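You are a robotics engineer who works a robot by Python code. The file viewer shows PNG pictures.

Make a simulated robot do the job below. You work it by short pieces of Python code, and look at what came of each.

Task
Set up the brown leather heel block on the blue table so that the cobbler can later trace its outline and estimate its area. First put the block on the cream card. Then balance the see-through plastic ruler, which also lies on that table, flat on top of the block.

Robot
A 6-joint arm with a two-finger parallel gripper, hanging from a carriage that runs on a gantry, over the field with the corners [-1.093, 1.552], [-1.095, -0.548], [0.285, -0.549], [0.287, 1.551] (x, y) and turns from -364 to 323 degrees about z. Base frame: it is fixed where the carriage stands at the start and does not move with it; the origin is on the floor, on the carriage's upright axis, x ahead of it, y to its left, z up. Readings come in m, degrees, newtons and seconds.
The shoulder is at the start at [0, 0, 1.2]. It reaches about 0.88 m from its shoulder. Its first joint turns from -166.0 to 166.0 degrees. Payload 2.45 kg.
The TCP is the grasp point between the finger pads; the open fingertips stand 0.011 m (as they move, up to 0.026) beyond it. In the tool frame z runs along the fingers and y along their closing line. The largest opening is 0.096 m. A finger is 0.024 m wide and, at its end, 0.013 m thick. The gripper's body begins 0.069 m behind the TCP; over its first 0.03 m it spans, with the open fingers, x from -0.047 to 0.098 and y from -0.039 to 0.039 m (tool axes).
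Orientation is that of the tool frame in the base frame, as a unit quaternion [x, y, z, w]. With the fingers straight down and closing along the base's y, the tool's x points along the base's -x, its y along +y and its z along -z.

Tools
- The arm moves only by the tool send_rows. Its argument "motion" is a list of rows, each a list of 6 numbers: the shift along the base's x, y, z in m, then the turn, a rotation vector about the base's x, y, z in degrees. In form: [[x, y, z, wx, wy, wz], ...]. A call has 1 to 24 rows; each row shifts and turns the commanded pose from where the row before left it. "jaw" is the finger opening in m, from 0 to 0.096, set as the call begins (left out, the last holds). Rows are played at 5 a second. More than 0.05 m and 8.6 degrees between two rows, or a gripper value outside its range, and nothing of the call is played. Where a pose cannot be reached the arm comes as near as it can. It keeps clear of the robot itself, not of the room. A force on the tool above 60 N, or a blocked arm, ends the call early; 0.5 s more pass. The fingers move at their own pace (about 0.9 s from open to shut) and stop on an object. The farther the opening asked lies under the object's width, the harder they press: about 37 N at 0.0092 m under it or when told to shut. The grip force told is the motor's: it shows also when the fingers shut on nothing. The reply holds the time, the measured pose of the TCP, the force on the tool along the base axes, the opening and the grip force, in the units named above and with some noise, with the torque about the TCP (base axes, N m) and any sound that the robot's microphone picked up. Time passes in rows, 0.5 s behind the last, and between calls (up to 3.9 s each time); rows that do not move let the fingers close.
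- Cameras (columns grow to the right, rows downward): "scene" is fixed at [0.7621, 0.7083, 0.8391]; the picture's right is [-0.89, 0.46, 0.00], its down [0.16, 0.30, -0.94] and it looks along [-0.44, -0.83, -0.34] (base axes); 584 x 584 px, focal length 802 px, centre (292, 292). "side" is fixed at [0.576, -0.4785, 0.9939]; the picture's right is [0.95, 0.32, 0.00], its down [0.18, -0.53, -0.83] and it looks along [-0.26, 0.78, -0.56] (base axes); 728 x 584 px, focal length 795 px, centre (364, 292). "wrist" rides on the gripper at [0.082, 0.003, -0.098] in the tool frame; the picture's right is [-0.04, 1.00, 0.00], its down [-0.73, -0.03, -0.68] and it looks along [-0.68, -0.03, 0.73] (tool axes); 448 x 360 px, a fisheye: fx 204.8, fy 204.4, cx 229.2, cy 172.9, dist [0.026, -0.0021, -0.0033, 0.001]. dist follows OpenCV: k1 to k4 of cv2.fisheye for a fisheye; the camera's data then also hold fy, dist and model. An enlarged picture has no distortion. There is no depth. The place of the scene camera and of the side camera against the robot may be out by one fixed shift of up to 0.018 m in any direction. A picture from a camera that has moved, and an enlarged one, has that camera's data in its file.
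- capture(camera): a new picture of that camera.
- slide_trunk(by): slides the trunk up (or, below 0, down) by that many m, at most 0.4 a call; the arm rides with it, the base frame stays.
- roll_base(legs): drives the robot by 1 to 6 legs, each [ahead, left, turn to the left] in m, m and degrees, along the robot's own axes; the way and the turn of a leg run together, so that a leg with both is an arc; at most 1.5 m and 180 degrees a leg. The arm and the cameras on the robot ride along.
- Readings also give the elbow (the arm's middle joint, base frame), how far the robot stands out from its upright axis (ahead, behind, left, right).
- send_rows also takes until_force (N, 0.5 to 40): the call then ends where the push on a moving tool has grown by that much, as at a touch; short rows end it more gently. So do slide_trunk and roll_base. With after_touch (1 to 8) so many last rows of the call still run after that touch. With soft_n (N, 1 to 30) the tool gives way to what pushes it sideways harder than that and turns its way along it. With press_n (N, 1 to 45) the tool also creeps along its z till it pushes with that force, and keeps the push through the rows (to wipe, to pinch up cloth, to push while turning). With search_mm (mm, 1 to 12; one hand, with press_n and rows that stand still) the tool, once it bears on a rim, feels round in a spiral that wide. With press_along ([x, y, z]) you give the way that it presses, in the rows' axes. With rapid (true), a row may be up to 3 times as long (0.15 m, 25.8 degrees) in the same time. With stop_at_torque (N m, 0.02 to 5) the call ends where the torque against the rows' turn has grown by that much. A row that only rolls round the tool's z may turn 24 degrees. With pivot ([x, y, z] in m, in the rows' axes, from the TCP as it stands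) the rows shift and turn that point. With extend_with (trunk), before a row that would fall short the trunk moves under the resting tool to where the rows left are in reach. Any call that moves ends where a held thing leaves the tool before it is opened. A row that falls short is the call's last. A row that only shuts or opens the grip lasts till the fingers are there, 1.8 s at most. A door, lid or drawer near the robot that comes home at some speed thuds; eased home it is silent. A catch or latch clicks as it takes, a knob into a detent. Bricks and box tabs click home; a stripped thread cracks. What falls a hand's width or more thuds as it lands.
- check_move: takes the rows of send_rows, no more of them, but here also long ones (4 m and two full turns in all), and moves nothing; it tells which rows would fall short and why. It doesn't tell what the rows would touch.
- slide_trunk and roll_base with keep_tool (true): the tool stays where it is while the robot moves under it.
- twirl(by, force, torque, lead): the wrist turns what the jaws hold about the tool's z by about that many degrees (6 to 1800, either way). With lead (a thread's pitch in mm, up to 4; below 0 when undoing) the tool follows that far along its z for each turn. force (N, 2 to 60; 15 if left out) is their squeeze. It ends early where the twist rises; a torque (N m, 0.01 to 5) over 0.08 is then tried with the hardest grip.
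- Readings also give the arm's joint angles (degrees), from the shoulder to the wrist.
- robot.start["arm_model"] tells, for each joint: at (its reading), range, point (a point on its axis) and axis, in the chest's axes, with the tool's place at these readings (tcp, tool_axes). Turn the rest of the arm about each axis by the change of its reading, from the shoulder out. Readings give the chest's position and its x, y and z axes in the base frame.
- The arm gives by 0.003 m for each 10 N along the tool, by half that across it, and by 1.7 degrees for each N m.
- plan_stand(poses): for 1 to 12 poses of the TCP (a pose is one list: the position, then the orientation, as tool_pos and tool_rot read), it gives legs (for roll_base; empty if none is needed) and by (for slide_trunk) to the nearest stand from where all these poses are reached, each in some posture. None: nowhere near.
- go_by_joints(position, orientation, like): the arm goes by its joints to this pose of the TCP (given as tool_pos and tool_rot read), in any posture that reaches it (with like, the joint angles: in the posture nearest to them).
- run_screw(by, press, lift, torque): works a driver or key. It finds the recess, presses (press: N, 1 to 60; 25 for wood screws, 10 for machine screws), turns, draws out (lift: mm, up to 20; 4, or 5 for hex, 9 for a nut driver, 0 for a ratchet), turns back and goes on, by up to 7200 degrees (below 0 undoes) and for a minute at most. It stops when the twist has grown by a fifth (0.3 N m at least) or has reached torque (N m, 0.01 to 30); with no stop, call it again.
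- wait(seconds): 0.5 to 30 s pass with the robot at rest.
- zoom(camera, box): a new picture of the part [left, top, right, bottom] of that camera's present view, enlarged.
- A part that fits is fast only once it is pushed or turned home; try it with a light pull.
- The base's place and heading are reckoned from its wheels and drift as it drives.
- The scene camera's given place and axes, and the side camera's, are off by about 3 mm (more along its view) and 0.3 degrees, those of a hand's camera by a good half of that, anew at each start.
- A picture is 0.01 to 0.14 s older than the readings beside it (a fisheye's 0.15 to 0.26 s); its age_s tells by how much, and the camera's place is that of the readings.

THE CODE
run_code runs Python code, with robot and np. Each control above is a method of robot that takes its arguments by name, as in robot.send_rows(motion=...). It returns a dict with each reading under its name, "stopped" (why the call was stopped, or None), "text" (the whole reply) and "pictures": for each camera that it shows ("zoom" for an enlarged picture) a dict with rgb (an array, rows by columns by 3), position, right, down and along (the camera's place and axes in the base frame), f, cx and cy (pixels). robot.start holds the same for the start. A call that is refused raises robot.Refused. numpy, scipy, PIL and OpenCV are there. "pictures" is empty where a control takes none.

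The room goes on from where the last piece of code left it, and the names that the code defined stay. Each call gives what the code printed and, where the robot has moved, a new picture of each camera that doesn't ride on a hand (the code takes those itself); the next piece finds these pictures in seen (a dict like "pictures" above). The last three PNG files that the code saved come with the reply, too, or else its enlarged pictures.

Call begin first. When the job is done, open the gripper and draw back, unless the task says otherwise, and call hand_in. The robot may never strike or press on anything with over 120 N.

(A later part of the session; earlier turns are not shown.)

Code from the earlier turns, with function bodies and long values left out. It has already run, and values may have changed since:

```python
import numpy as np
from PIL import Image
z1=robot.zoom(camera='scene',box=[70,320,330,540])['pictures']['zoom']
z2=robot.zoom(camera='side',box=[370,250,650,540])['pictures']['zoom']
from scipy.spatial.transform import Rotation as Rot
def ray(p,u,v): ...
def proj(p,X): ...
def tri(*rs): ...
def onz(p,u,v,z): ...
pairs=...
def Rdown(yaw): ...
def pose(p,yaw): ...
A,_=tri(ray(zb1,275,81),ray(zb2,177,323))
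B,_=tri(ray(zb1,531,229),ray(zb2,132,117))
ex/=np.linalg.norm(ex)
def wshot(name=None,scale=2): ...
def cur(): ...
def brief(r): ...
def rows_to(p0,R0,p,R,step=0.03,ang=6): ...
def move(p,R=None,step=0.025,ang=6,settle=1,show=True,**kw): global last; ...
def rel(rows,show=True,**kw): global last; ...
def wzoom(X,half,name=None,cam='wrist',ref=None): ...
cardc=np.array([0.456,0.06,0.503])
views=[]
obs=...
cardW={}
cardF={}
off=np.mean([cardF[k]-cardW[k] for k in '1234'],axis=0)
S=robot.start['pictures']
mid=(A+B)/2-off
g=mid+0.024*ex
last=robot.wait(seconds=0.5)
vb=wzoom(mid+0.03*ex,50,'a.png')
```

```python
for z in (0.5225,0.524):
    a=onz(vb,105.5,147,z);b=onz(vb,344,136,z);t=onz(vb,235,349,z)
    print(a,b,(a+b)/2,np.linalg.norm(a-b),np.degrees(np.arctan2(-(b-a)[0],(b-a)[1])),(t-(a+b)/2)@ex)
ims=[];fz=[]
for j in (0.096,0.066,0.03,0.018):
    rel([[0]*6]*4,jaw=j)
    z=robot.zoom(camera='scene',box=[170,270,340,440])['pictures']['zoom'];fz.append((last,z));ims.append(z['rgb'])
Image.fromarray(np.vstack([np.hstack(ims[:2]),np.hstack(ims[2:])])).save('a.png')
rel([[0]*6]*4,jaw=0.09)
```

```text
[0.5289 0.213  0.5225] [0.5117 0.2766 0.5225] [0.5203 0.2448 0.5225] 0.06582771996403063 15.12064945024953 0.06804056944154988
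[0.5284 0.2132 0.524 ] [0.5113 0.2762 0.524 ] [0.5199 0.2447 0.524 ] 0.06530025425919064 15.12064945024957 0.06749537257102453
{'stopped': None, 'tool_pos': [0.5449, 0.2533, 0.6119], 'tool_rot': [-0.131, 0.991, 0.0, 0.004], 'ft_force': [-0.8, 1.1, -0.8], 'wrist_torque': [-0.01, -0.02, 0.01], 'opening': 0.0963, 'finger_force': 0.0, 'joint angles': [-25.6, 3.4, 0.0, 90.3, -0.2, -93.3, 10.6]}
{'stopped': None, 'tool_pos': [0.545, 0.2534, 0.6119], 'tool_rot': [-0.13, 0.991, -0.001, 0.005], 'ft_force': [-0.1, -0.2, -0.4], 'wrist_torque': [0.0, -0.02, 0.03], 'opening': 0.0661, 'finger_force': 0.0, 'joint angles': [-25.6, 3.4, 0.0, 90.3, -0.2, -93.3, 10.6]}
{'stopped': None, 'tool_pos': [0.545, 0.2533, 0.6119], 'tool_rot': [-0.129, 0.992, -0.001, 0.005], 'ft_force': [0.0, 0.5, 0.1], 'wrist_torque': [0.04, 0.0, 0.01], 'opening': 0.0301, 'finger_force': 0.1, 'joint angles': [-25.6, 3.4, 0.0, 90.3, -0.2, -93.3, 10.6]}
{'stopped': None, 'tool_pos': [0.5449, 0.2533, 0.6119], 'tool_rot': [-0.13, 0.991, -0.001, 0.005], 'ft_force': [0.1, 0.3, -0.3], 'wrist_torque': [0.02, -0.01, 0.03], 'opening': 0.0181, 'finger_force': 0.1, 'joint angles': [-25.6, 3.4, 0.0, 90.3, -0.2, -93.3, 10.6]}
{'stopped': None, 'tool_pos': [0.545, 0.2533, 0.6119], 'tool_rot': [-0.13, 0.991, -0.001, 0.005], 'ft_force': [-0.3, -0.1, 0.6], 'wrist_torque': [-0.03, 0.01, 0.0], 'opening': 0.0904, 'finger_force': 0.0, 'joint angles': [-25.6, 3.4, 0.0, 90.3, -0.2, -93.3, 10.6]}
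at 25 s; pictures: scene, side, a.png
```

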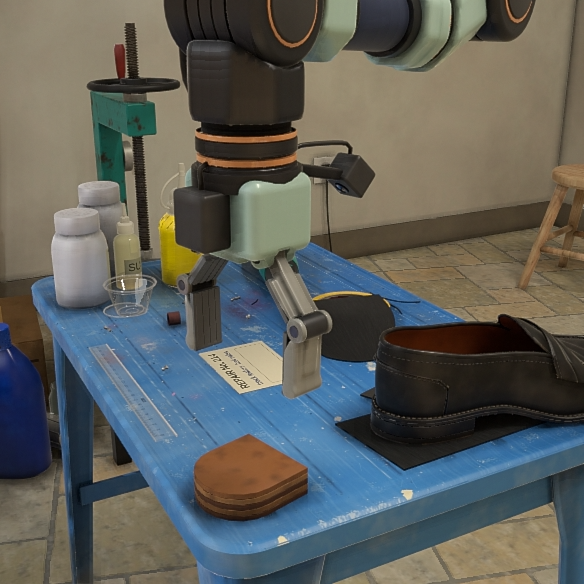

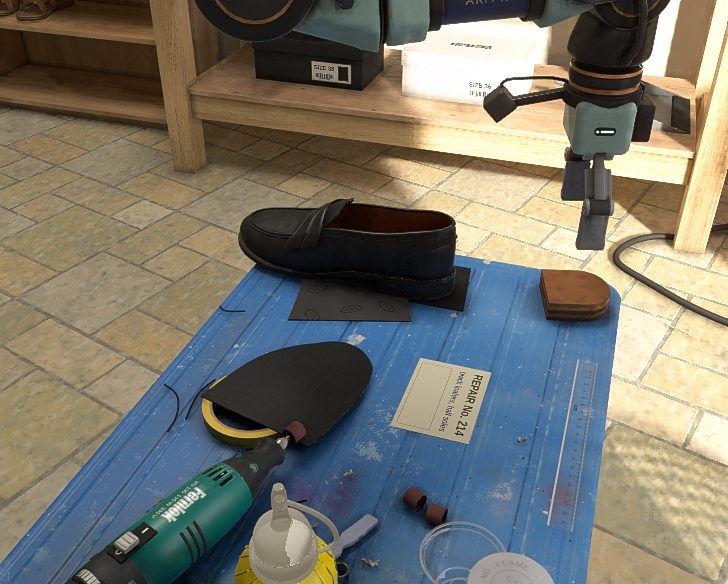

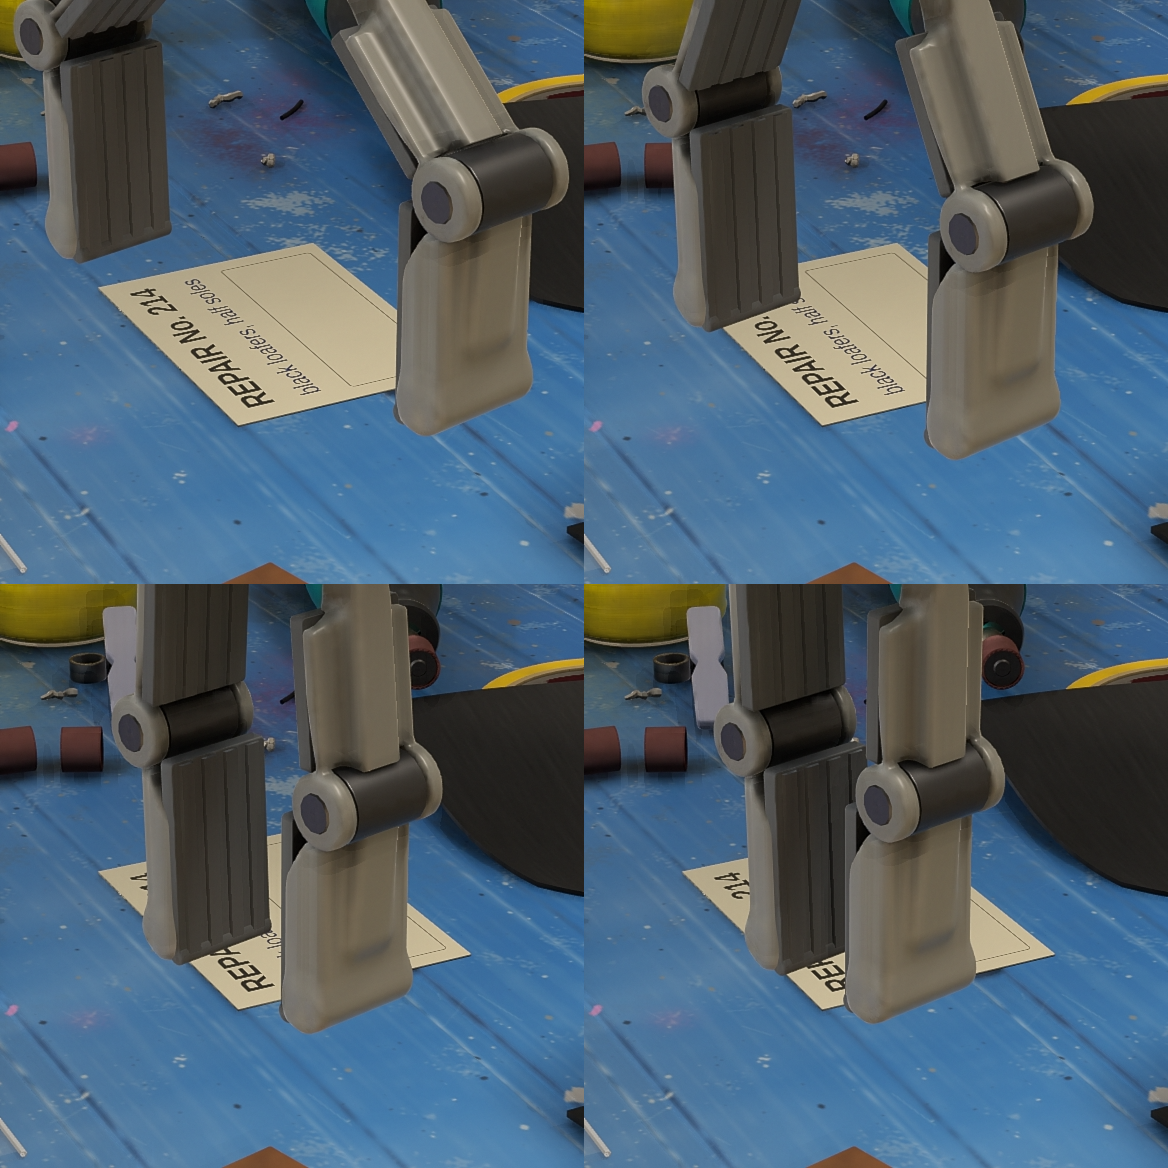

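```python
def fix(p):
    q=dict(p);q['position']=np.array(p['position'])-off;return q
for (r,z),uv in zip(fz,[(80,262),(125,331),(183,379),(199,391)]):
    P=np.array(r['tool_pos']);R=Rot.from_quat(r['tool_rot']);o,d=ray(fix(z),*uv)
    o=R.inv().apply(o-P);d=R.inv().apply(d);t=(-r['opening']/2-o[1])/d[1];print(r['opening'],o+t*d)
yawB=15.0;ex=np.array([np.cos(np.radians(yawB)),np.sin(np.radians(yawB)),0]);ey=np.cross([0,0,1],ex)
mid=np.array([0.5204,0.2447,0.523]);g=mid+0.025*ex;print(g)
move([g[0],g[1],0.56],Rdown(yawB),step=0.015,settle=2)
move([g[0],g[1],0.548],Rdown(yawB),step=0.01,settle=2)
wshot('w.png');
```

```text
0.0963 [-0.0106 -0.0481  0.0093]
0.0661 [-0.0107 -0.0331  0.0199]
0.0301 [-0.0097 -0.0151  0.0246]
0.0181 [-0.0105 -0.0091  0.0249]
[0.5445 0.2512 0.523 ]
{'stopped': None, 'tool_pos': [0.5416, 0.2526, 0.559], 'tool_rot': [-0.13, 0.992, 0.001, -0.001], 'ft_force': [0.2, 0.1, 0.3], 'wrist_torque': [-0.01, -0.01, -0.01], 'opening': 0.0904, 'finger_force': 0.0, 'joint angles': [-25.4, 4.7, 0.0, 79.0, 0.2, -83.7, 10.4]}
{'stopped': None, 'tool_pos': [0.5462, 0.2506, 0.548], 'tool_rot': [-0.13, 0.992, 0.001, 0.0], 'ft_force': [0.6, -0.1, 0.0], 'wrist_torque': [0.03, 0.0, 0.01], 'opening': 0.0904, 'finger_force': 0.0, 'joint angles': [-24.9, 5.6, 0.0, 75.6, 0.2, -81.2, 9.9]}
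at 27 s; pictures: scene, side, w.png
```

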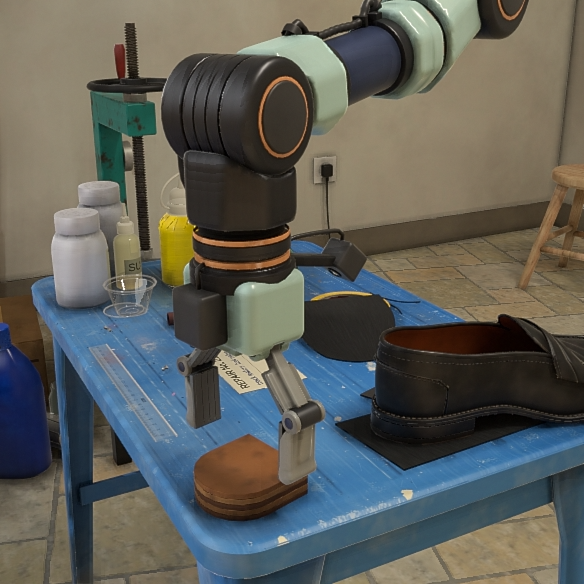

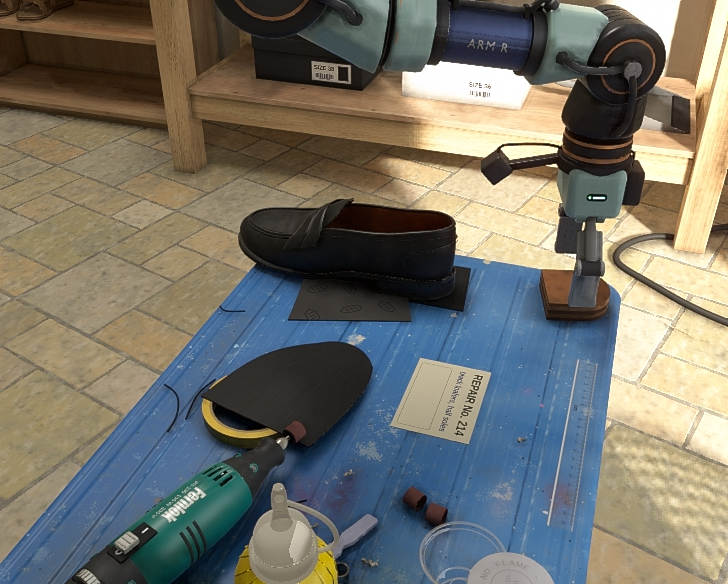

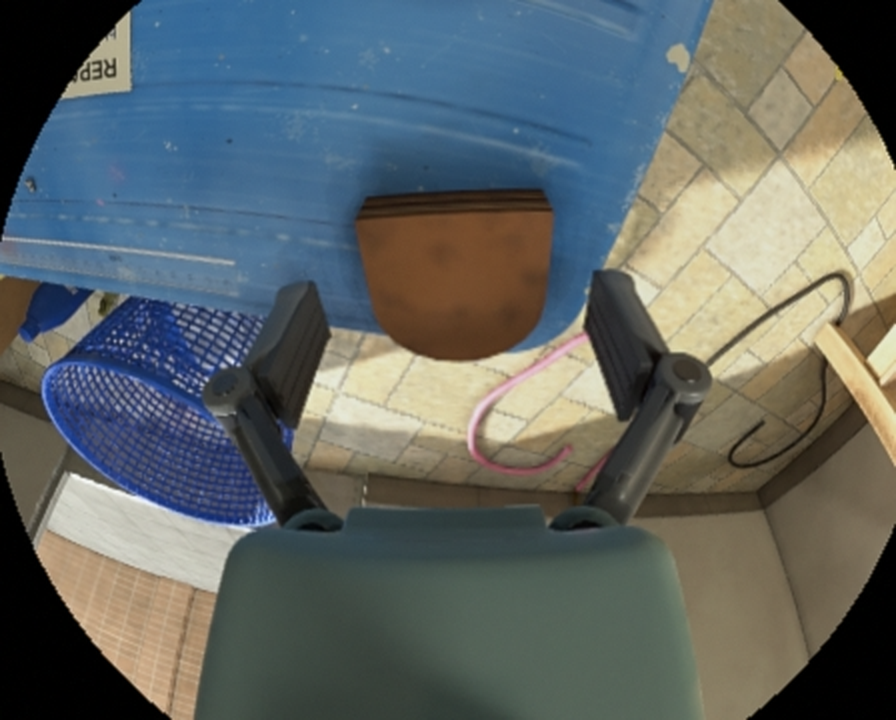

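```python
move([g[0]-0.0005,g[1],0.528],Rdown(yawB),step=0.005,settle=1,until_force=6)
rel([[0]*6]*3,jaw=0.072)
rel([[0]*6]*4,jaw=0.059)
grasp=last
wshot('w.png');
Image.fromarray(robot.zoom(camera='scene',box=[160,370,350,560])['pictures']['zoom']['rgb']).save('a.png')
```

```text
{'stopped': None, 'tool_pos': [0.5441, 0.251, 0.5277], 'tool_rot': [-0.129, 0.992, -0.002, -0.003], 'ft_force': [0.4, 0.3, -0.2], 'wrist_torque': [0.01, 0.05, -0.01], 'opening': 0.0904, 'finger_force': 0.0, 'joint angles': [-25.2, 6.7, 0.0, 70.3, -0.1, -77.4, 10.2]}
{'stopped': None, 'tool_pos': [0.5437, 0.2507, 0.5274], 'tool_rot': [-0.129, 0.992, -0.002, -0.003], 'ft_force': [0.3, -1.1, -0.3], 'wrist_torque': [-0.01, 0.03, 0.0], 'opening': 0.0724, 'finger_force': 0.1, 'joint angles': [-25.2, 6.7, 0.0, 70.3, -0.1, -77.4, 10.2]}
{'stopped': None, 'tool_pos': [0.5438, 0.2507, 0.5276], 'tool_rot': [-0.129, 0.992, -0.002, -0.003], 'ft_force': [0.0, 0.5, 1.1], 'wrist_torque': [0.02, -0.03, -0.01], 'opening': 0.0659, 'finger_force': 22.0, 'joint angles': [-25.2, 6.7, 0.0, 70.3, -0.1, -77.4, 10.2]}
at 31 s; pictures: scene, side, w.png, a.png
```

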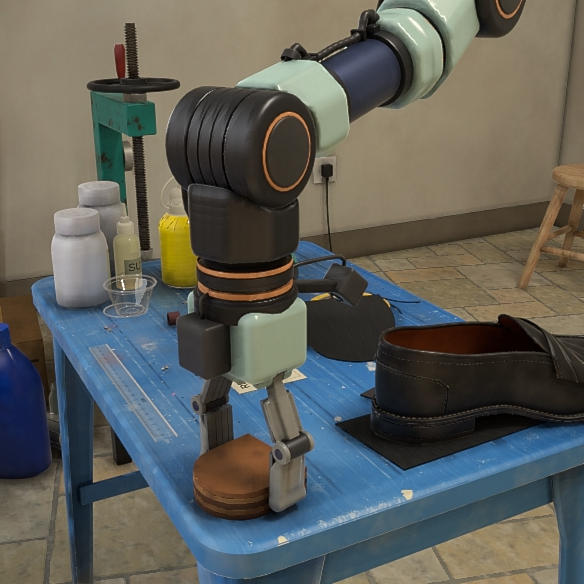

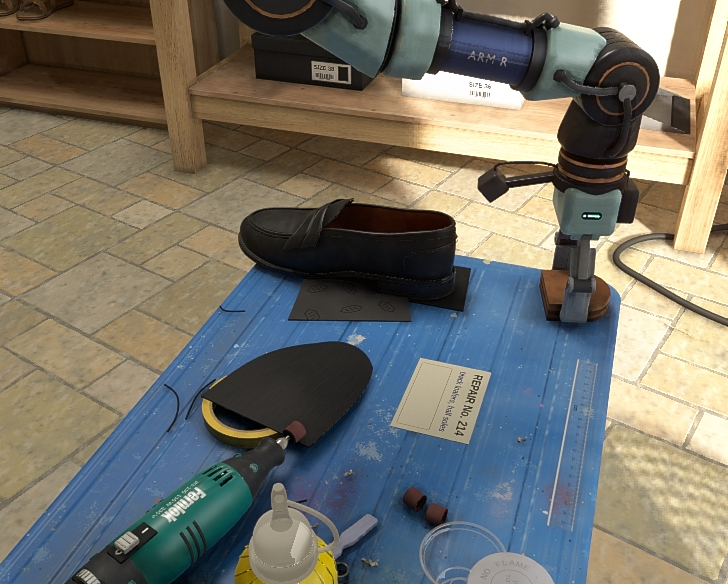

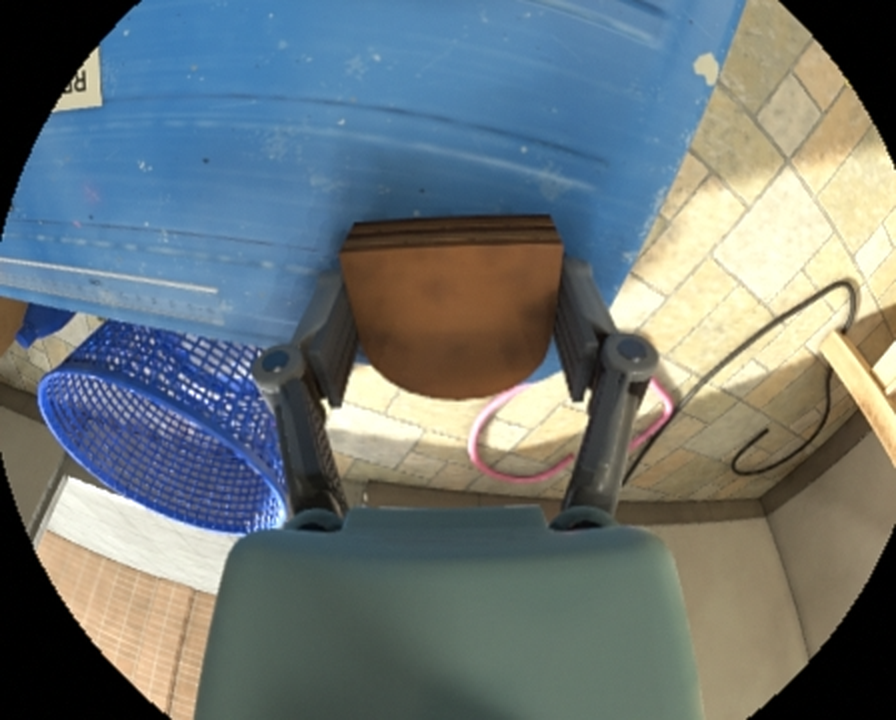

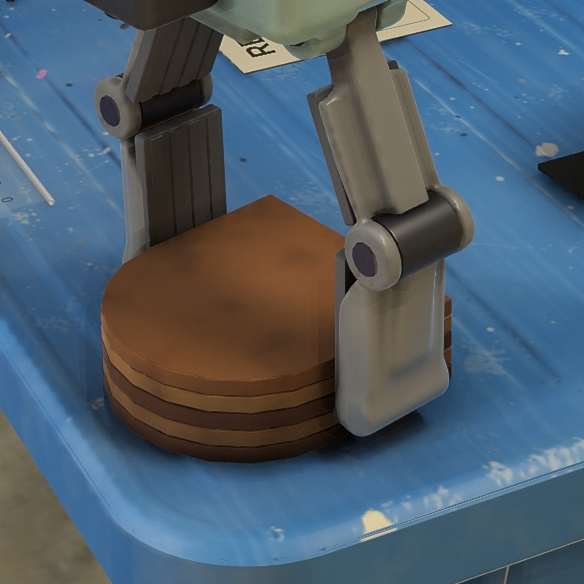

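```python
p0,R0=cur()
move(p0+[0,0,0.055],Rdown(yawB),step=0.012,settle=1)
move([0.50,0.13,0.585],Rdown(60),step=0.02,ang=5,settle=0)
move([0.4565,0.052,0.575],Rdown(90),step=0.02,ang=5,settle=2)
move([0.4565,0.052,0.54],Rdown(90),step=0.01,settle=2)
last=robot.wait(seconds=0.5);brief(last)
vw=wzoom([0.4565,0.05,0.51],75,'a.png')
zs=robot.zoom(camera='scene',box=[180,280,330,430])['pictures']['zoom'];Image.fromarray(zs['rgb']).save('b.png')
zd=robot.zoom(camera='side',box=[365,330,525,458])['pictures']['zoom'];Image.fromarray(zd['rgb']).save('c.png')
```

```text
{'stopped': None, 'tool_pos': [0.5424, 0.25, 0.5808], 'tool_rot': [-0.13, 0.992, 0.002, 0.001], 'ft_force': [0.1, -0.1, -0.9], 'wrist_torque': [0.01, 0.0, -0.01], 'opening': 0.0659, 'finger_force': 22.3, 'joint angles': [-25.1, 3.6, 0.0, 84.6, 0.1, -87.9, 10.1]}
{'stopped': None, 'tool_pos': [0.5009, 0.1299, 0.5881], 'tool_rot': [-0.499, 0.866, 0.0, 0.0], 'ft_force': [0.3, 0.3, -0.2], 'wrist_torque': [-0.01, -0.03, 0.01], 'opening': 0.0659, 'finger_force': 21.7, 'joint angles': [-6.4, -8.5, 0.0, 98.6, 0.0, -89.9, -53.6]}
{'stopped': None, 'tool_pos': [0.457, 0.0527, 0.5728], 'tool_rot': [0.708, -0.706, 0.004, 0.0], 'ft_force': [0.8, 0.1, -0.4], 'wrist_torque': [-0.06, -0.01, -0.02], 'opening': 0.0659, 'finger_force': 21.2, 'joint angles': [9.8, -15.1, 0.0, 101.7, -0.3, -86.2, -100.1]}
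{'stopped': None, 'tool_pos': [0.4583, 0.0512, 0.5397], 'tool_rot': [0.708, -0.706, -0.001, -0.003], 'ft_force': [0.0, -0.2, -1.3], 'wrist_torque': [-0.01, -0.01, 0.02], 'opening': 0.0659, 'finger_force': 22.2, 'joint angles': [10.6, -13.5, 0.0, 94.1, 0.3, -80.6, -101.0]}
{'stopped': None, 'tool_pos': [0.458, 0.0511, 0.5398], 'tool_rot': [0.708, -0.706, -0.001, -0.003], 'ft_force': [1.1, -0.6, -0.6], 'wrist_torque': [-0.03, -0.01, -0.01], 'opening': 0.0659, 'finger_force': 22.0, 'joint angles': [10.6, -13.5, 0.0, 94.1, 0.3, -80.6, -101.0]}
at 39 s; pictures: scene, side, a.png, b.png, c.png
```

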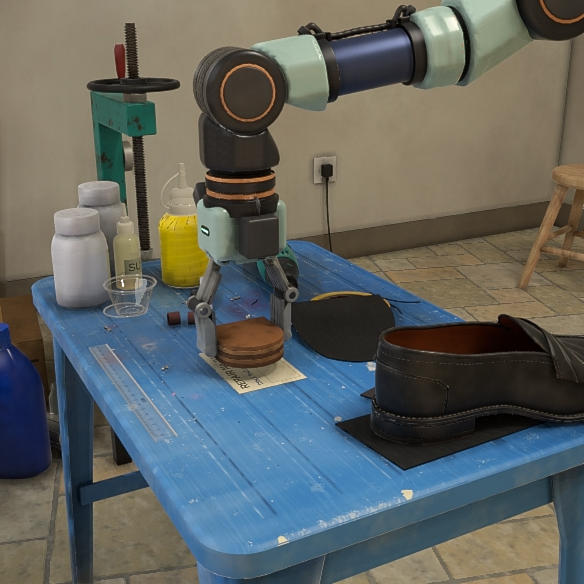

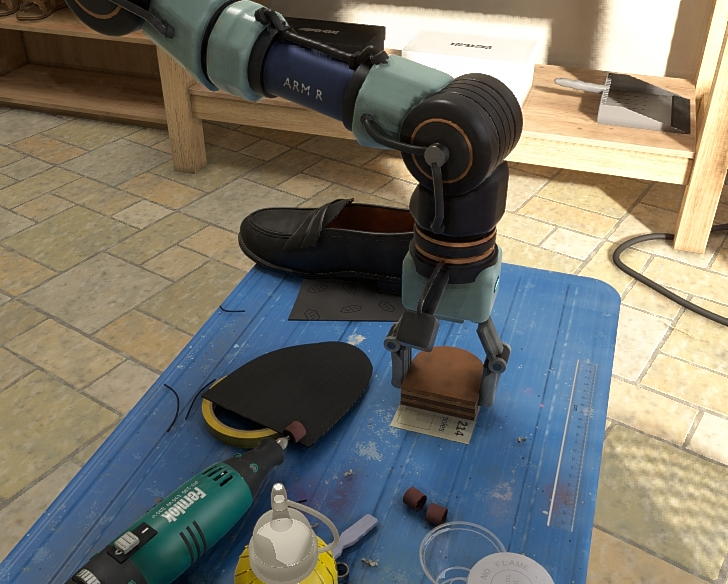

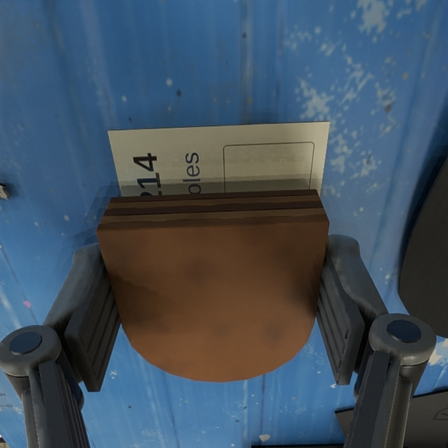

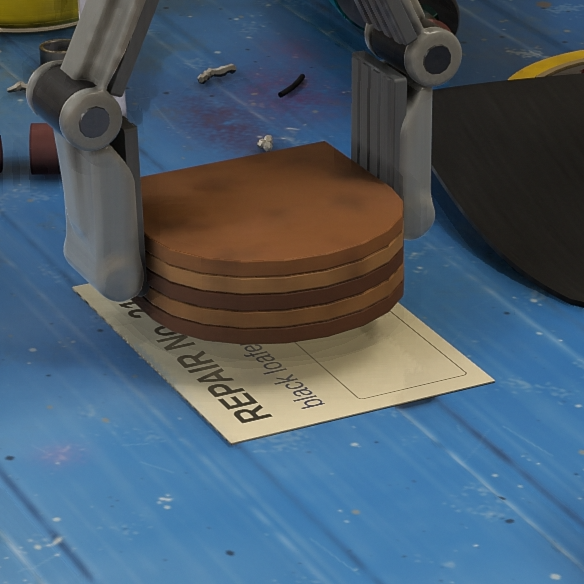

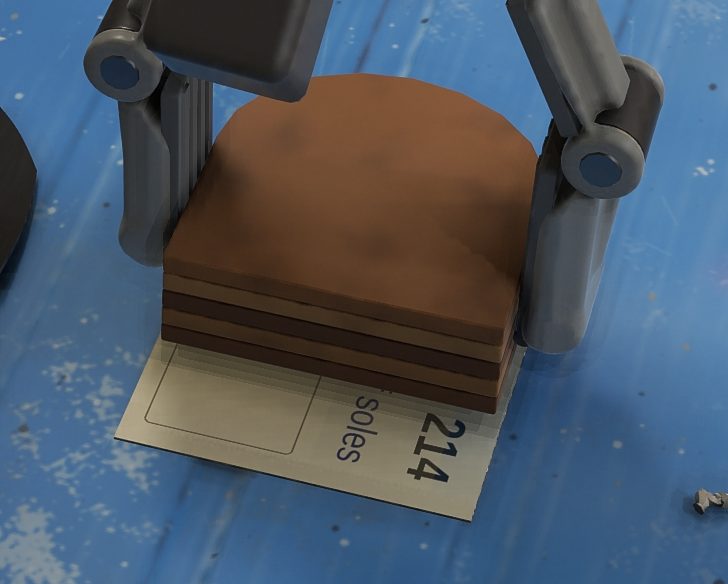

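```python
dz=last['tool_pos'][2]-grasp['tool_pos'][2];zc=0.5022
for name,z,c,b in (('wrist',vw,[(108,130.5),(330.5,121.5)],[(110,197),(317,189.5)]),('side',fix(zd),[(471,520),(114,437)],[(495,413),(161,338)])):
    C=[onz(z,*u,zc) for u in c];Bk=[onz(z,*u,zc-0.0005+dz) for u in b]
    print(name,C,Bk,'mid diff',(Bk[0]+Bk[1]-C[0]-C[1])/2,[np.degrees(np.arctan2((q[0]-q[1])[1],(q[0]-q[1])[0])) for q in (C,Bk)],[np.linalg.norm(q[0]-q[1]) for q in (C,Bk)])
```

```text
wrist [array([0.492 , 0.012 , 0.5022]), array([0.4217, 0.0119, 0.5022])] [array([0.4927, 0.0288, 0.5139]), array([0.4258, 0.0286, 0.5139])] mid diff [0.0024 0.0167 0.0117] [np.float64(0.14012429294961515), np.float64(0.1645523220313222)] [np.float64(0.0702879455265928), np.float64(0.06690585130729317)]
side [array([0.4928, 0.0098, 0.5022]), array([0.4233, 0.0096, 0.5022])] [array([0.4928, 0.0269, 0.5139]), array([0.4273, 0.0268, 0.5139])] mid diff [0.002  0.0172 0.0117] [np.float64(0.12386546126154607), np.float64(0.09448296225666886)] [np.float64(0.06947981064163315), np.float64(0.06544525529350977)]
at 39 s; pictures: none, as the robot has not moved
```

```python
rel([[-0.0011,0,-0.004,0,0,0]]*2+[[0]*6]*2)
last=robot.wait(seconds=0.5);brief(last)
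vw=wzoom([0.4565,0.04,0.51],60,'a.png')
zd=robot.zoom(camera='side',box=[375,350,500,450])['pictures']['zoom'];Image.fromarray(zd['rgb']).save('c.png')
```

```text
{'stopped': None, 'tool_pos': [0.4552, 0.0534, 0.5317], 'tool_rot': [0.708, -0.706, -0.001, -0.003], 'ft_force': [0.6, -0.1, -1.0], 'wrist_torque': [0.03, 0.02, 0.0], 'opening': 0.0659, 'finger_force': 22.0, 'joint angles': [10.7, -13.5, 0.0, 92.4, 0.3, -78.8, -101.1]}
{'stopped': None, 'tool_pos': [0.4552, 0.0533, 0.5318], 'tool_rot': [0.708, -0.706, -0.001, -0.003], 'ft_force': [0.3, -0.2, -0.6], 'wrist_torque': [0.02, 0.0, 0.01], 'opening': 0.0659, 'finger_force': 21.5, 'joint angles': [10.7, -13.5, 0.0, 92.4, 0.3, -78.9, -101.1]}
at 40 s; pictures: scene, side, a.png, c.png
```

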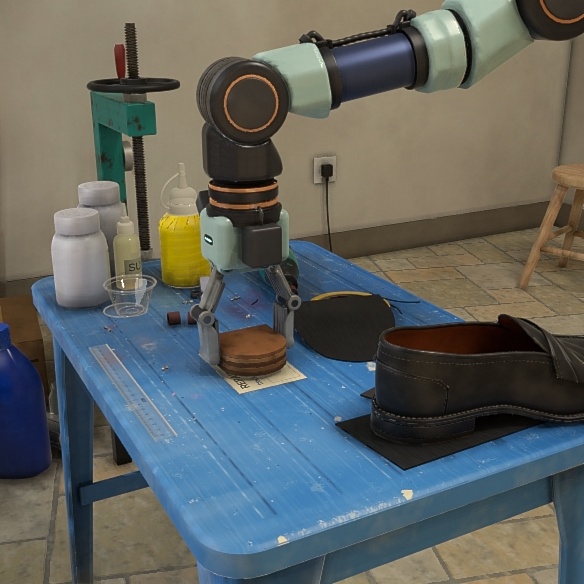

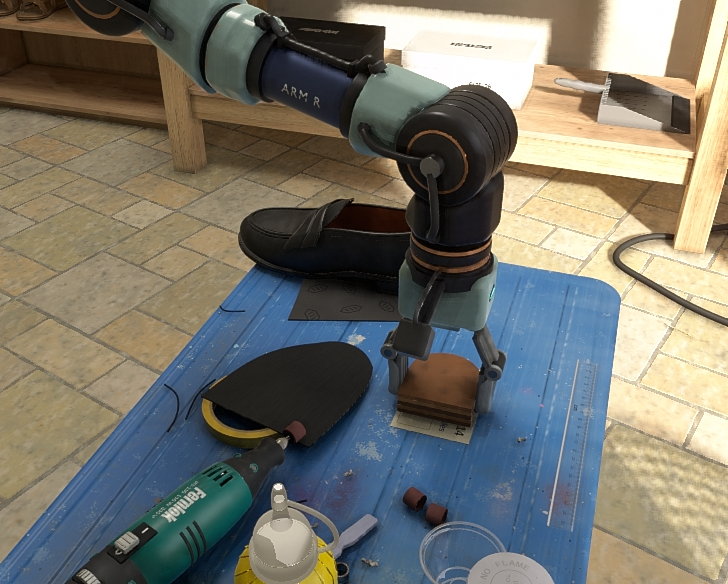

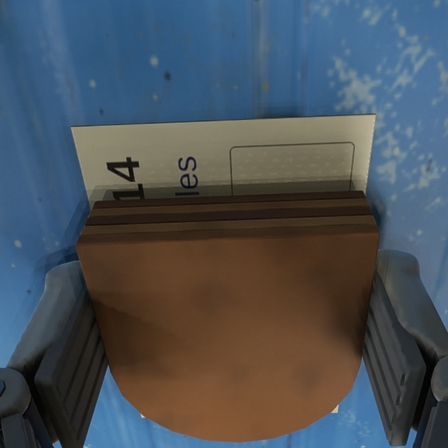

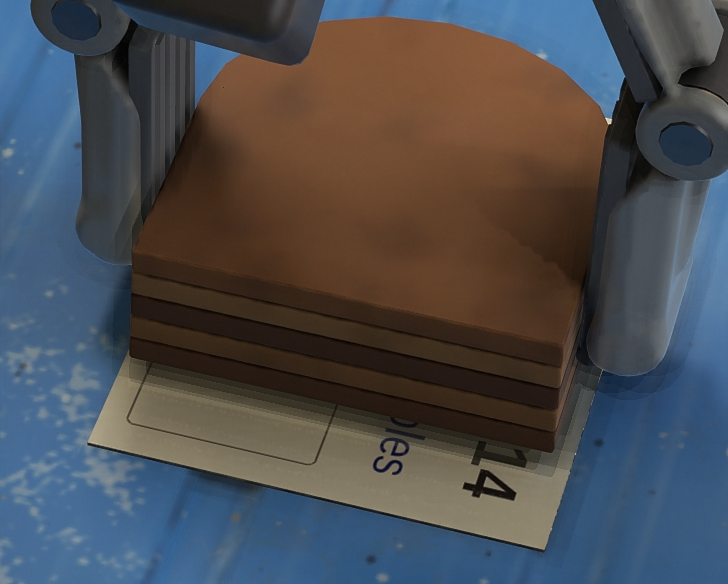

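```python
dz=last['tool_pos'][2]-grasp['tool_pos'][2]
for name,z,c,b in (('wrist',vw,[(71,126.5),(376,114.5)],[(95,200.5),(364,191)]),('side',fix(zd),[(545,549),(87,443)],[(553,452),(129,357)])):
    C=[onz(z,*u,zc) for u in c];Bk=[onz(z,*u,zc-0.0005+dz) for u in b]
    print(name,'mid diff',(Bk[0]+Bk[1]-C[0]-C[1])/2)
rel([[0.0002,-0.0005,-0.001,0,0,0]]*2+[[0,0,-0.0008,0,0,0]]*6,until_force=2.5)
last=robot.wait(seconds=0.5);brief(last)
vw=wzoom([0.4565,0.04,0.51],60,'a.png')
zd=robot.zoom(camera='side',box=[375,350,500,450])['pictures']['zoom'];Image.fromarray(zd['rgb']).save('c.png')
```

```text
wrist mid diff [-0.0007  0.0163  0.0037]
side mid diff [-0.0005  0.0162  0.0037]
{'stopped': "stopped in row 8: the force on the tool changed by as much as was asked; the commanded pose now lies on the row's line, as far along as the tool got", 'tool_pos': [0.4557, 0.0505, 0.5283], 'tool_rot': [0.708, -0.706, -0.001, -0.003], 'ft_force': [0.2, 0.3, 0.9], 'wrist_torque': [0.01, -0.03, -0.01], 'opening': 0.0659, 'finger_force': 21.9, 'joint angles': [10.9, -13.2, 0.0, 91.5, 0.3, -78.2, -101.3]}
{'stopped': None, 'tool_pos': [0.4557, 0.0504, 0.5283], 'tool_rot': [0.708, -0.706, -0.001, -0.003], 'ft_force': [-1.0, 1.4, 1.0], 'wrist_torque': [-0.02, -0.05, -0.02], 'opening': 0.0659, 'finger_force': 22.0, 'joint angles': [10.9, -13.2, 0.0, 91.5, 0.3, -78.2, -101.3]}
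at 42 s; pictures: scene, side, a.png, c.png
```

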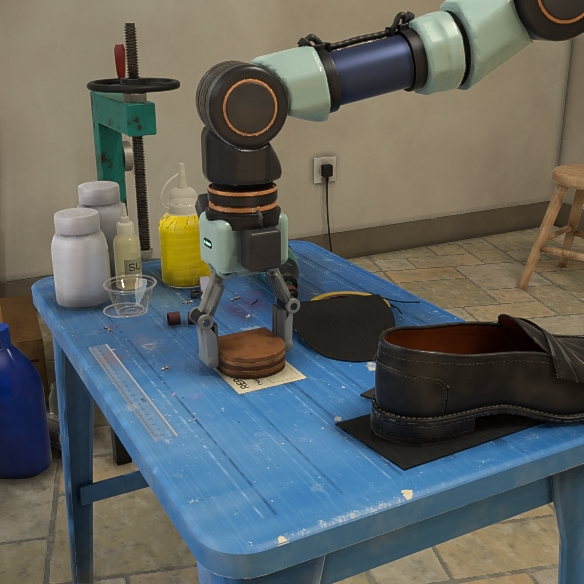

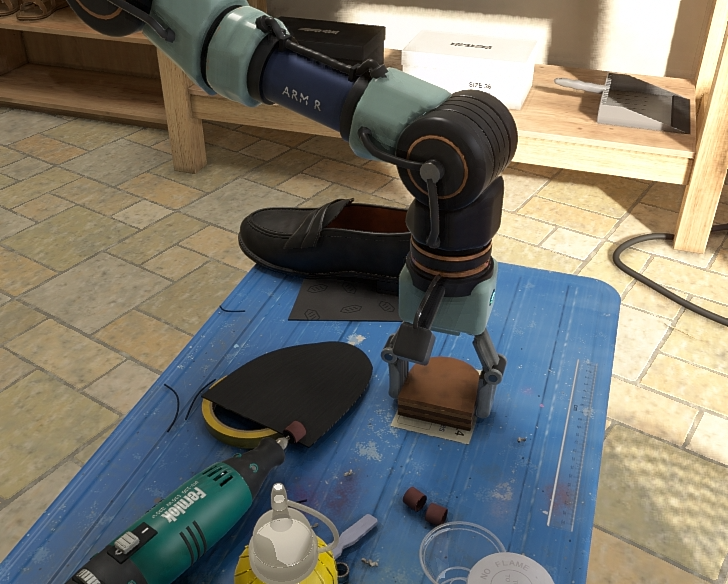

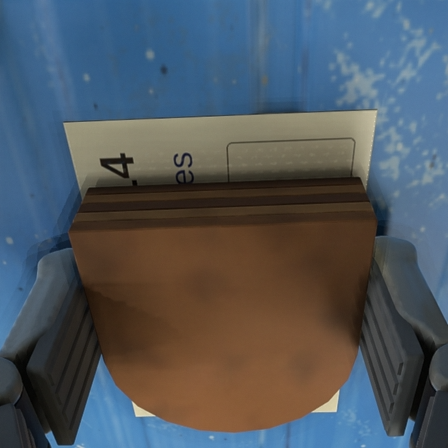

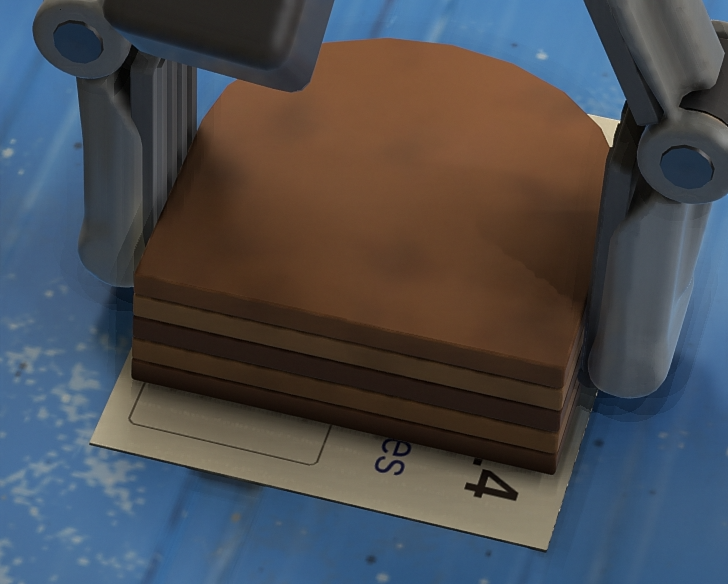

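```python
rel([[0]*6]*3,jaw=0.070)
rel([[0]*6]*2,jaw=0.084)
rel([[0,0,0.005,0,0,0]]*2+[[0,0,0.015,0,0,0]]*4+[[0]*6])
last=robot.wait(seconds=0.5)
vblk=wzoom([0.4565,0.06,0.51],55,'a.png')
move([0.576,0.06,0.60],Rdown(90),step=0.02,settle=2)
last=robot.wait(seconds=0.5);brief(last)
vr=wzoom([0.576,0.035,0.503],100,'b.png')
wshot('w.png');
```

```text
{'stopped': None, 'tool_pos': [0.4557, 0.0504, 0.5283], 'tool_rot': [0.708, -0.706, -0.001, -0.003], 'ft_force': [-0.8, 0.8, 1.0], 'wrist_torque': [0.01, 0.02, -0.04], 'opening': 0.0703, 'finger_force': 0.0, 'joint angles': [10.9, -13.2, 0.0, 91.5, 0.3, -78.2, -101.3]}
{'stopped': None, 'tool_pos': [0.4557, 0.0505, 0.5283], 'tool_rot': [0.708, -0.706, -0.001, -0.003], 'ft_force': [0.1, -0.6, -0.3], 'wrist_torque': [0.0, -0.02, -0.03], 'opening': 0.0845, 'finger_force': 0.0, 'joint angles': [10.9, -13.2, 0.0, 91.5, 0.3, -78.2, -101.3]}
{'stopped': None, 'tool_pos': [0.4572, 0.0503, 0.598], 'tool_rot': [0.708, -0.706, 0.0, -0.003], 'ft_force': [-0.2, 0.3, -0.2], 'wrist_torque': [-0.04, 0.01, 0.0], 'opening': 0.0845, 'finger_force': 0.0, 'joint angles': [11.0, -15.5, 0.0, 106.8, 0.3, -91.1, -101.3]}
{'stopped': None, 'tool_pos': [0.5741, 0.0603, 0.6013], 'tool_rot': [-0.707, 0.707, 0.003, -0.001], 'ft_force': [0.4, -0.5, 0.8], 'wrist_torque': [-0.01, 0.0, -0.01], 'opening': 0.0845, 'finger_force': 0.1, 'joint angles': [5.7, 3.5, 0.0, 88.5, 0.1, -92.3, -95.7]}
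{'stopped': None, 'tool_pos': [0.5743, 0.0603, 0.6014], 'tool_rot': [-0.707, 0.707, 0.003, -0.001], 'ft_force': [0.1, 0.2, 0.3], 'wrist_torque': [0.02, 0.0, 0.0], 'opening': 0.0845, 'finger_force': 0.1, 'joint angles': [5.7, 3.4, 0.0, 88.6, 0.1, -92.2, -95.7]}
at 49 s; pictures: scene, side, a.png, b.png, w.png
```

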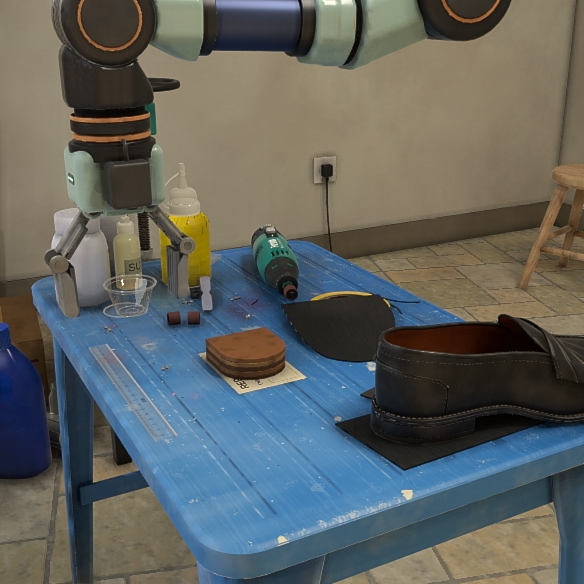

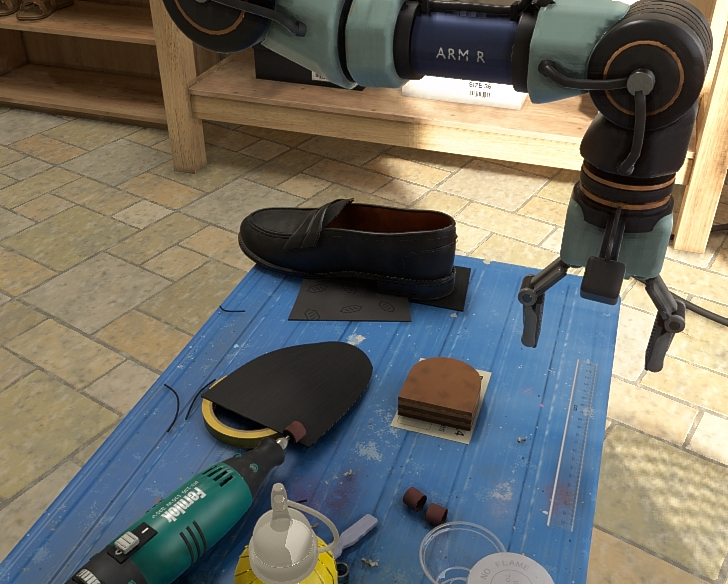

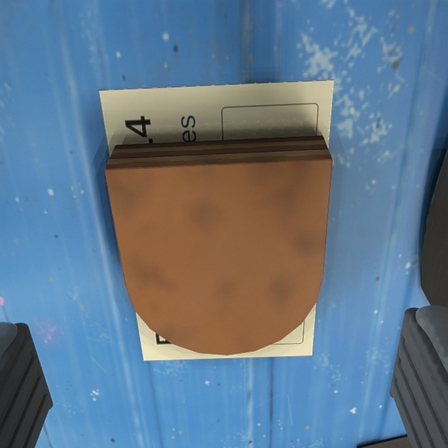

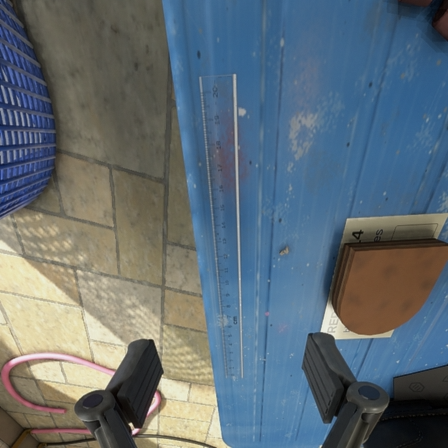

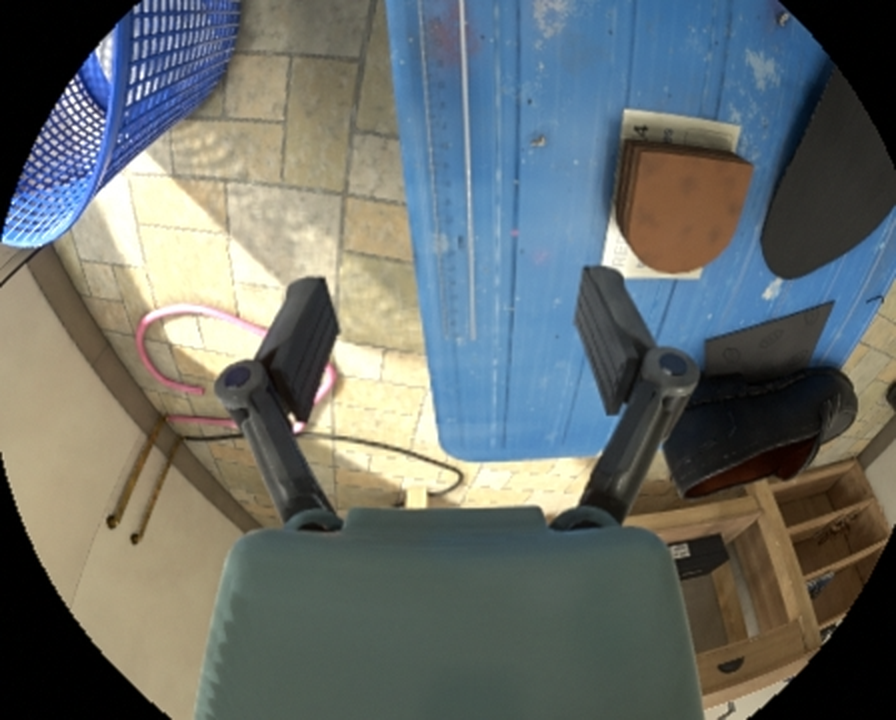

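```python
for uv in [(199.5,76),(237,74),(225,377),(243,377),(175,110),(200,280)]: print(uv,onz(vr,*uv,0.503))
print('block',onz(vblk,106,169,0.5235),onz(vblk,332,158,0.5235),onz(vblk,226,355,0.5235),'card',[onz(vblk,*u,zc) for u in [(99,90),(334,80),(143,361),(312,355)]])
move([0.576,0.0505,0.545],Rdown(90),step=0.012,settle=2,jaw=0.032)
last=robot.wait(seconds=0.5);brief(last)
vr2=wzoom([0.576,0.045,0.503],40,'a.png')
zs=robot.zoom(camera='scene',box=[75,335,185,445])['pictures']['zoom'];Image.fromarray(zs['rgb']).save('b.png')
zd=robot.zoom(camera='side',box=[505,440,630,540])['pictures']['zoom'];Image.fromarray(zd['rgb']).save('c.png')
```

```text
(199.5, 76) [ 0.5867 -0.0533  0.503 ]
(237, 74) [ 0.5672 -0.0532  0.503 ]
(225, 377) [0.5869 0.1581 0.503 ]
(243, 377) [0.5666 0.1589 0.503 ]
(175, 110) [ 0.602  -0.0422  0.503 ]
(200, 280) [0.6006 0.0503 0.503 ]
block [0.4899 0.0278 0.5235] [0.4246 0.027  0.5235] [0.4572 0.0953 0.5235] card [array([0.4926, 0.0122, 0.5022]), array([0.4226, 0.012 , 0.5022]), array([0.4924, 0.1127, 0.5022]), array([0.4221, 0.112 , 0.5022])]
{'stopped': None, 'tool_pos': [0.5746, 0.0497, 0.5455], 'tool_rot': [0.707, -0.707, 0.001, 0.0], 'ft_force': [-0.2, -0.8, 0.2], 'wrist_torque': [0.0, 0.01, 0.0], 'opening': 0.032, 'finger_force': 0.1, 'joint angles': [7.4, 5.1, 0.0, 75.9, -0.1, -80.9, -97.4]}
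{'stopped': None, 'tool_pos': [0.5746, 0.0497, 0.5455], 'tool_rot': [0.707, -0.707, 0.001, 0.0], 'ft_force': [-0.7, -0.3, 0.1], 'wrist_torque': [-0.03, 0.01, 0.04], 'opening': 0.032, 'finger_force': 0.0, 'joint angles': [7.3, 5.1, 0.0, 75.9, -0.1, -80.9, -97.4]}
at 51 s; pictures: scene, side, a.png, b.png, c.png
```

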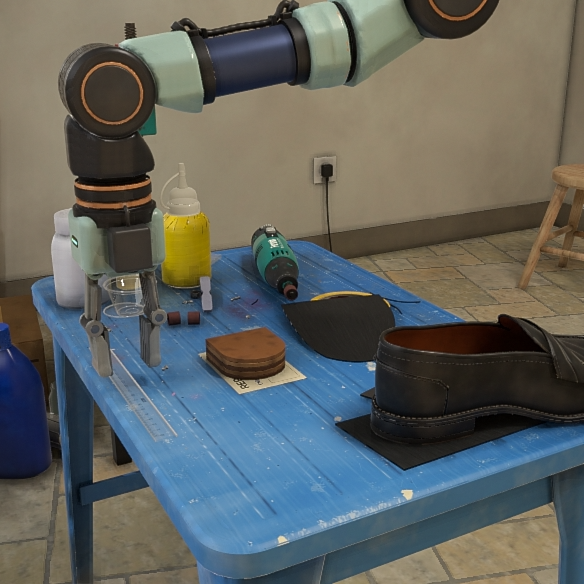

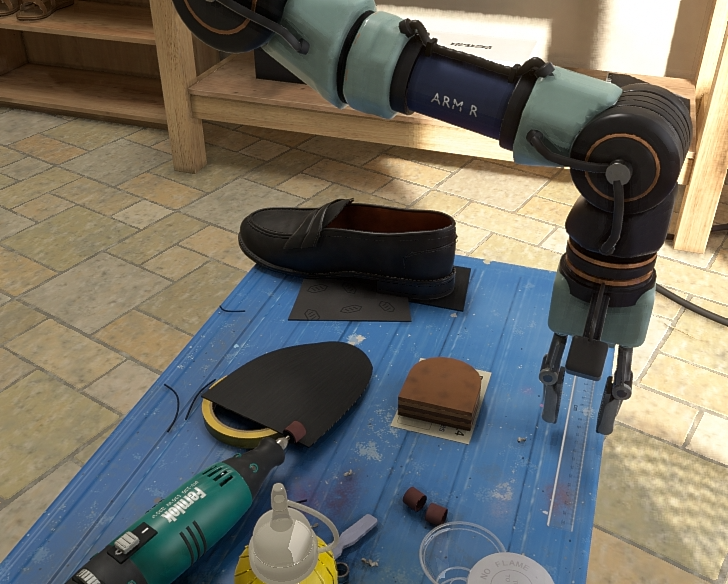

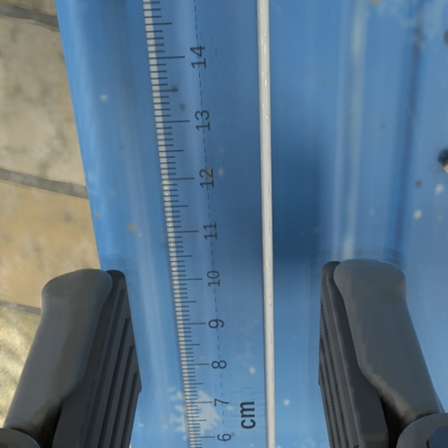

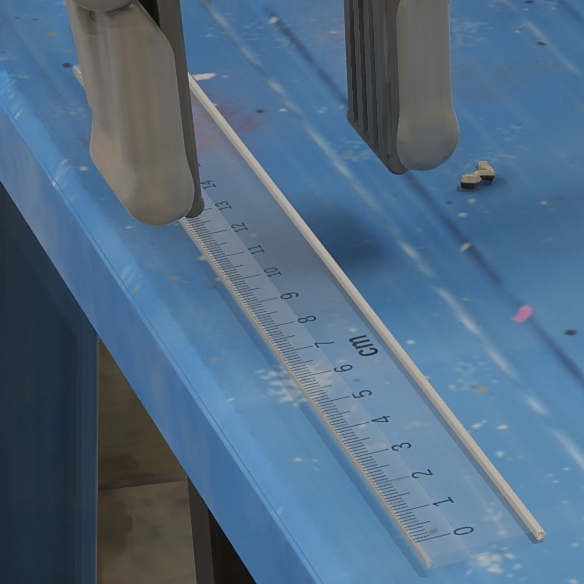

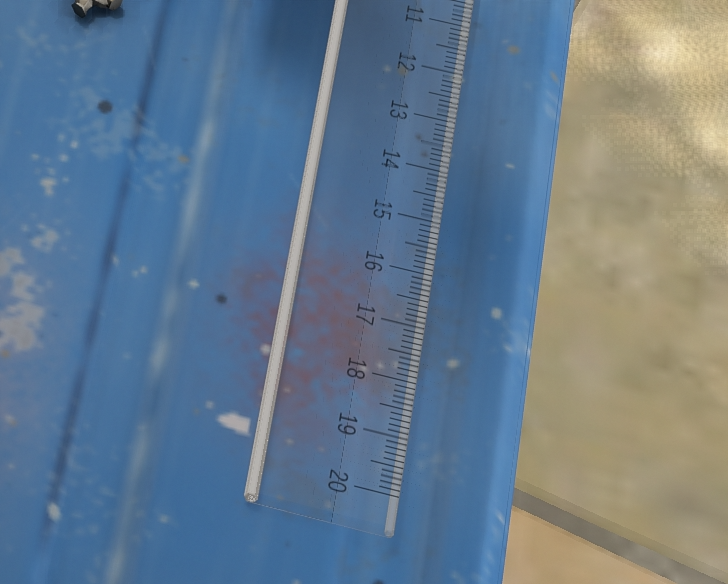

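```python
for z in (0.503,0.505):
    print([onz(vr2,*uv,z) for uv in [(173,280),(272,277),(146,20),(269,20),(190,440),(276,440)]])
move([0.5768,0.052,0.535],Rdown(90),step=0.005,settle=2,jaw=0.029)
last=robot.wait(seconds=0.6);brief(last)
vr3=wzoom([0.576,0.045,0.503],32,'a.png')
```

```text
[array([0.5868, 0.0533, 0.503 ]), array([0.5676, 0.0534, 0.503 ]), array([0.5869, 0.0071, 0.503 ]), array([0.5677, 0.0078, 0.503 ]), array([0.5866, 0.0946, 0.503 ]), array([0.5671, 0.0953, 0.503 ])]
[array([0.5865, 0.0521, 0.505 ]), array([0.5677, 0.0522, 0.505 ]), array([0.5866, 0.0065, 0.505 ]), array([0.5677, 0.0073, 0.505 ]), array([0.5864, 0.0928, 0.505 ]), array([0.5672, 0.0935, 0.505 ])]
{'stopped': None, 'tool_pos': [0.5777, 0.0533, 0.5337], 'tool_rot': [0.707, -0.707, 0.001, 0.0], 'ft_force': [-0.7, 0.3, -0.7], 'wrist_torque': [0.01, -0.01, 0.01], 'opening': 0.0286, 'finger_force': 0.1, 'joint angles': [6.7, 6.3, 0.0, 71.9, -0.1, -78.2, -96.7]}
{'stopped': None, 'tool_pos': [0.5776, 0.0532, 0.5337], 'tool_rot': [0.707, -0.707, 0.001, 0.0], 'ft_force': [-0.4, 0.1, -0.7], 'wrist_torque': [0.0, 0.0, -0.02], 'opening': 0.0286, 'finger_force': 0.0, 'joint angles': [6.7, 6.3, 0.0, 72.0, -0.1, -78.1, -96.8]}
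at 53 s; pictures: scene, side, a.png
```

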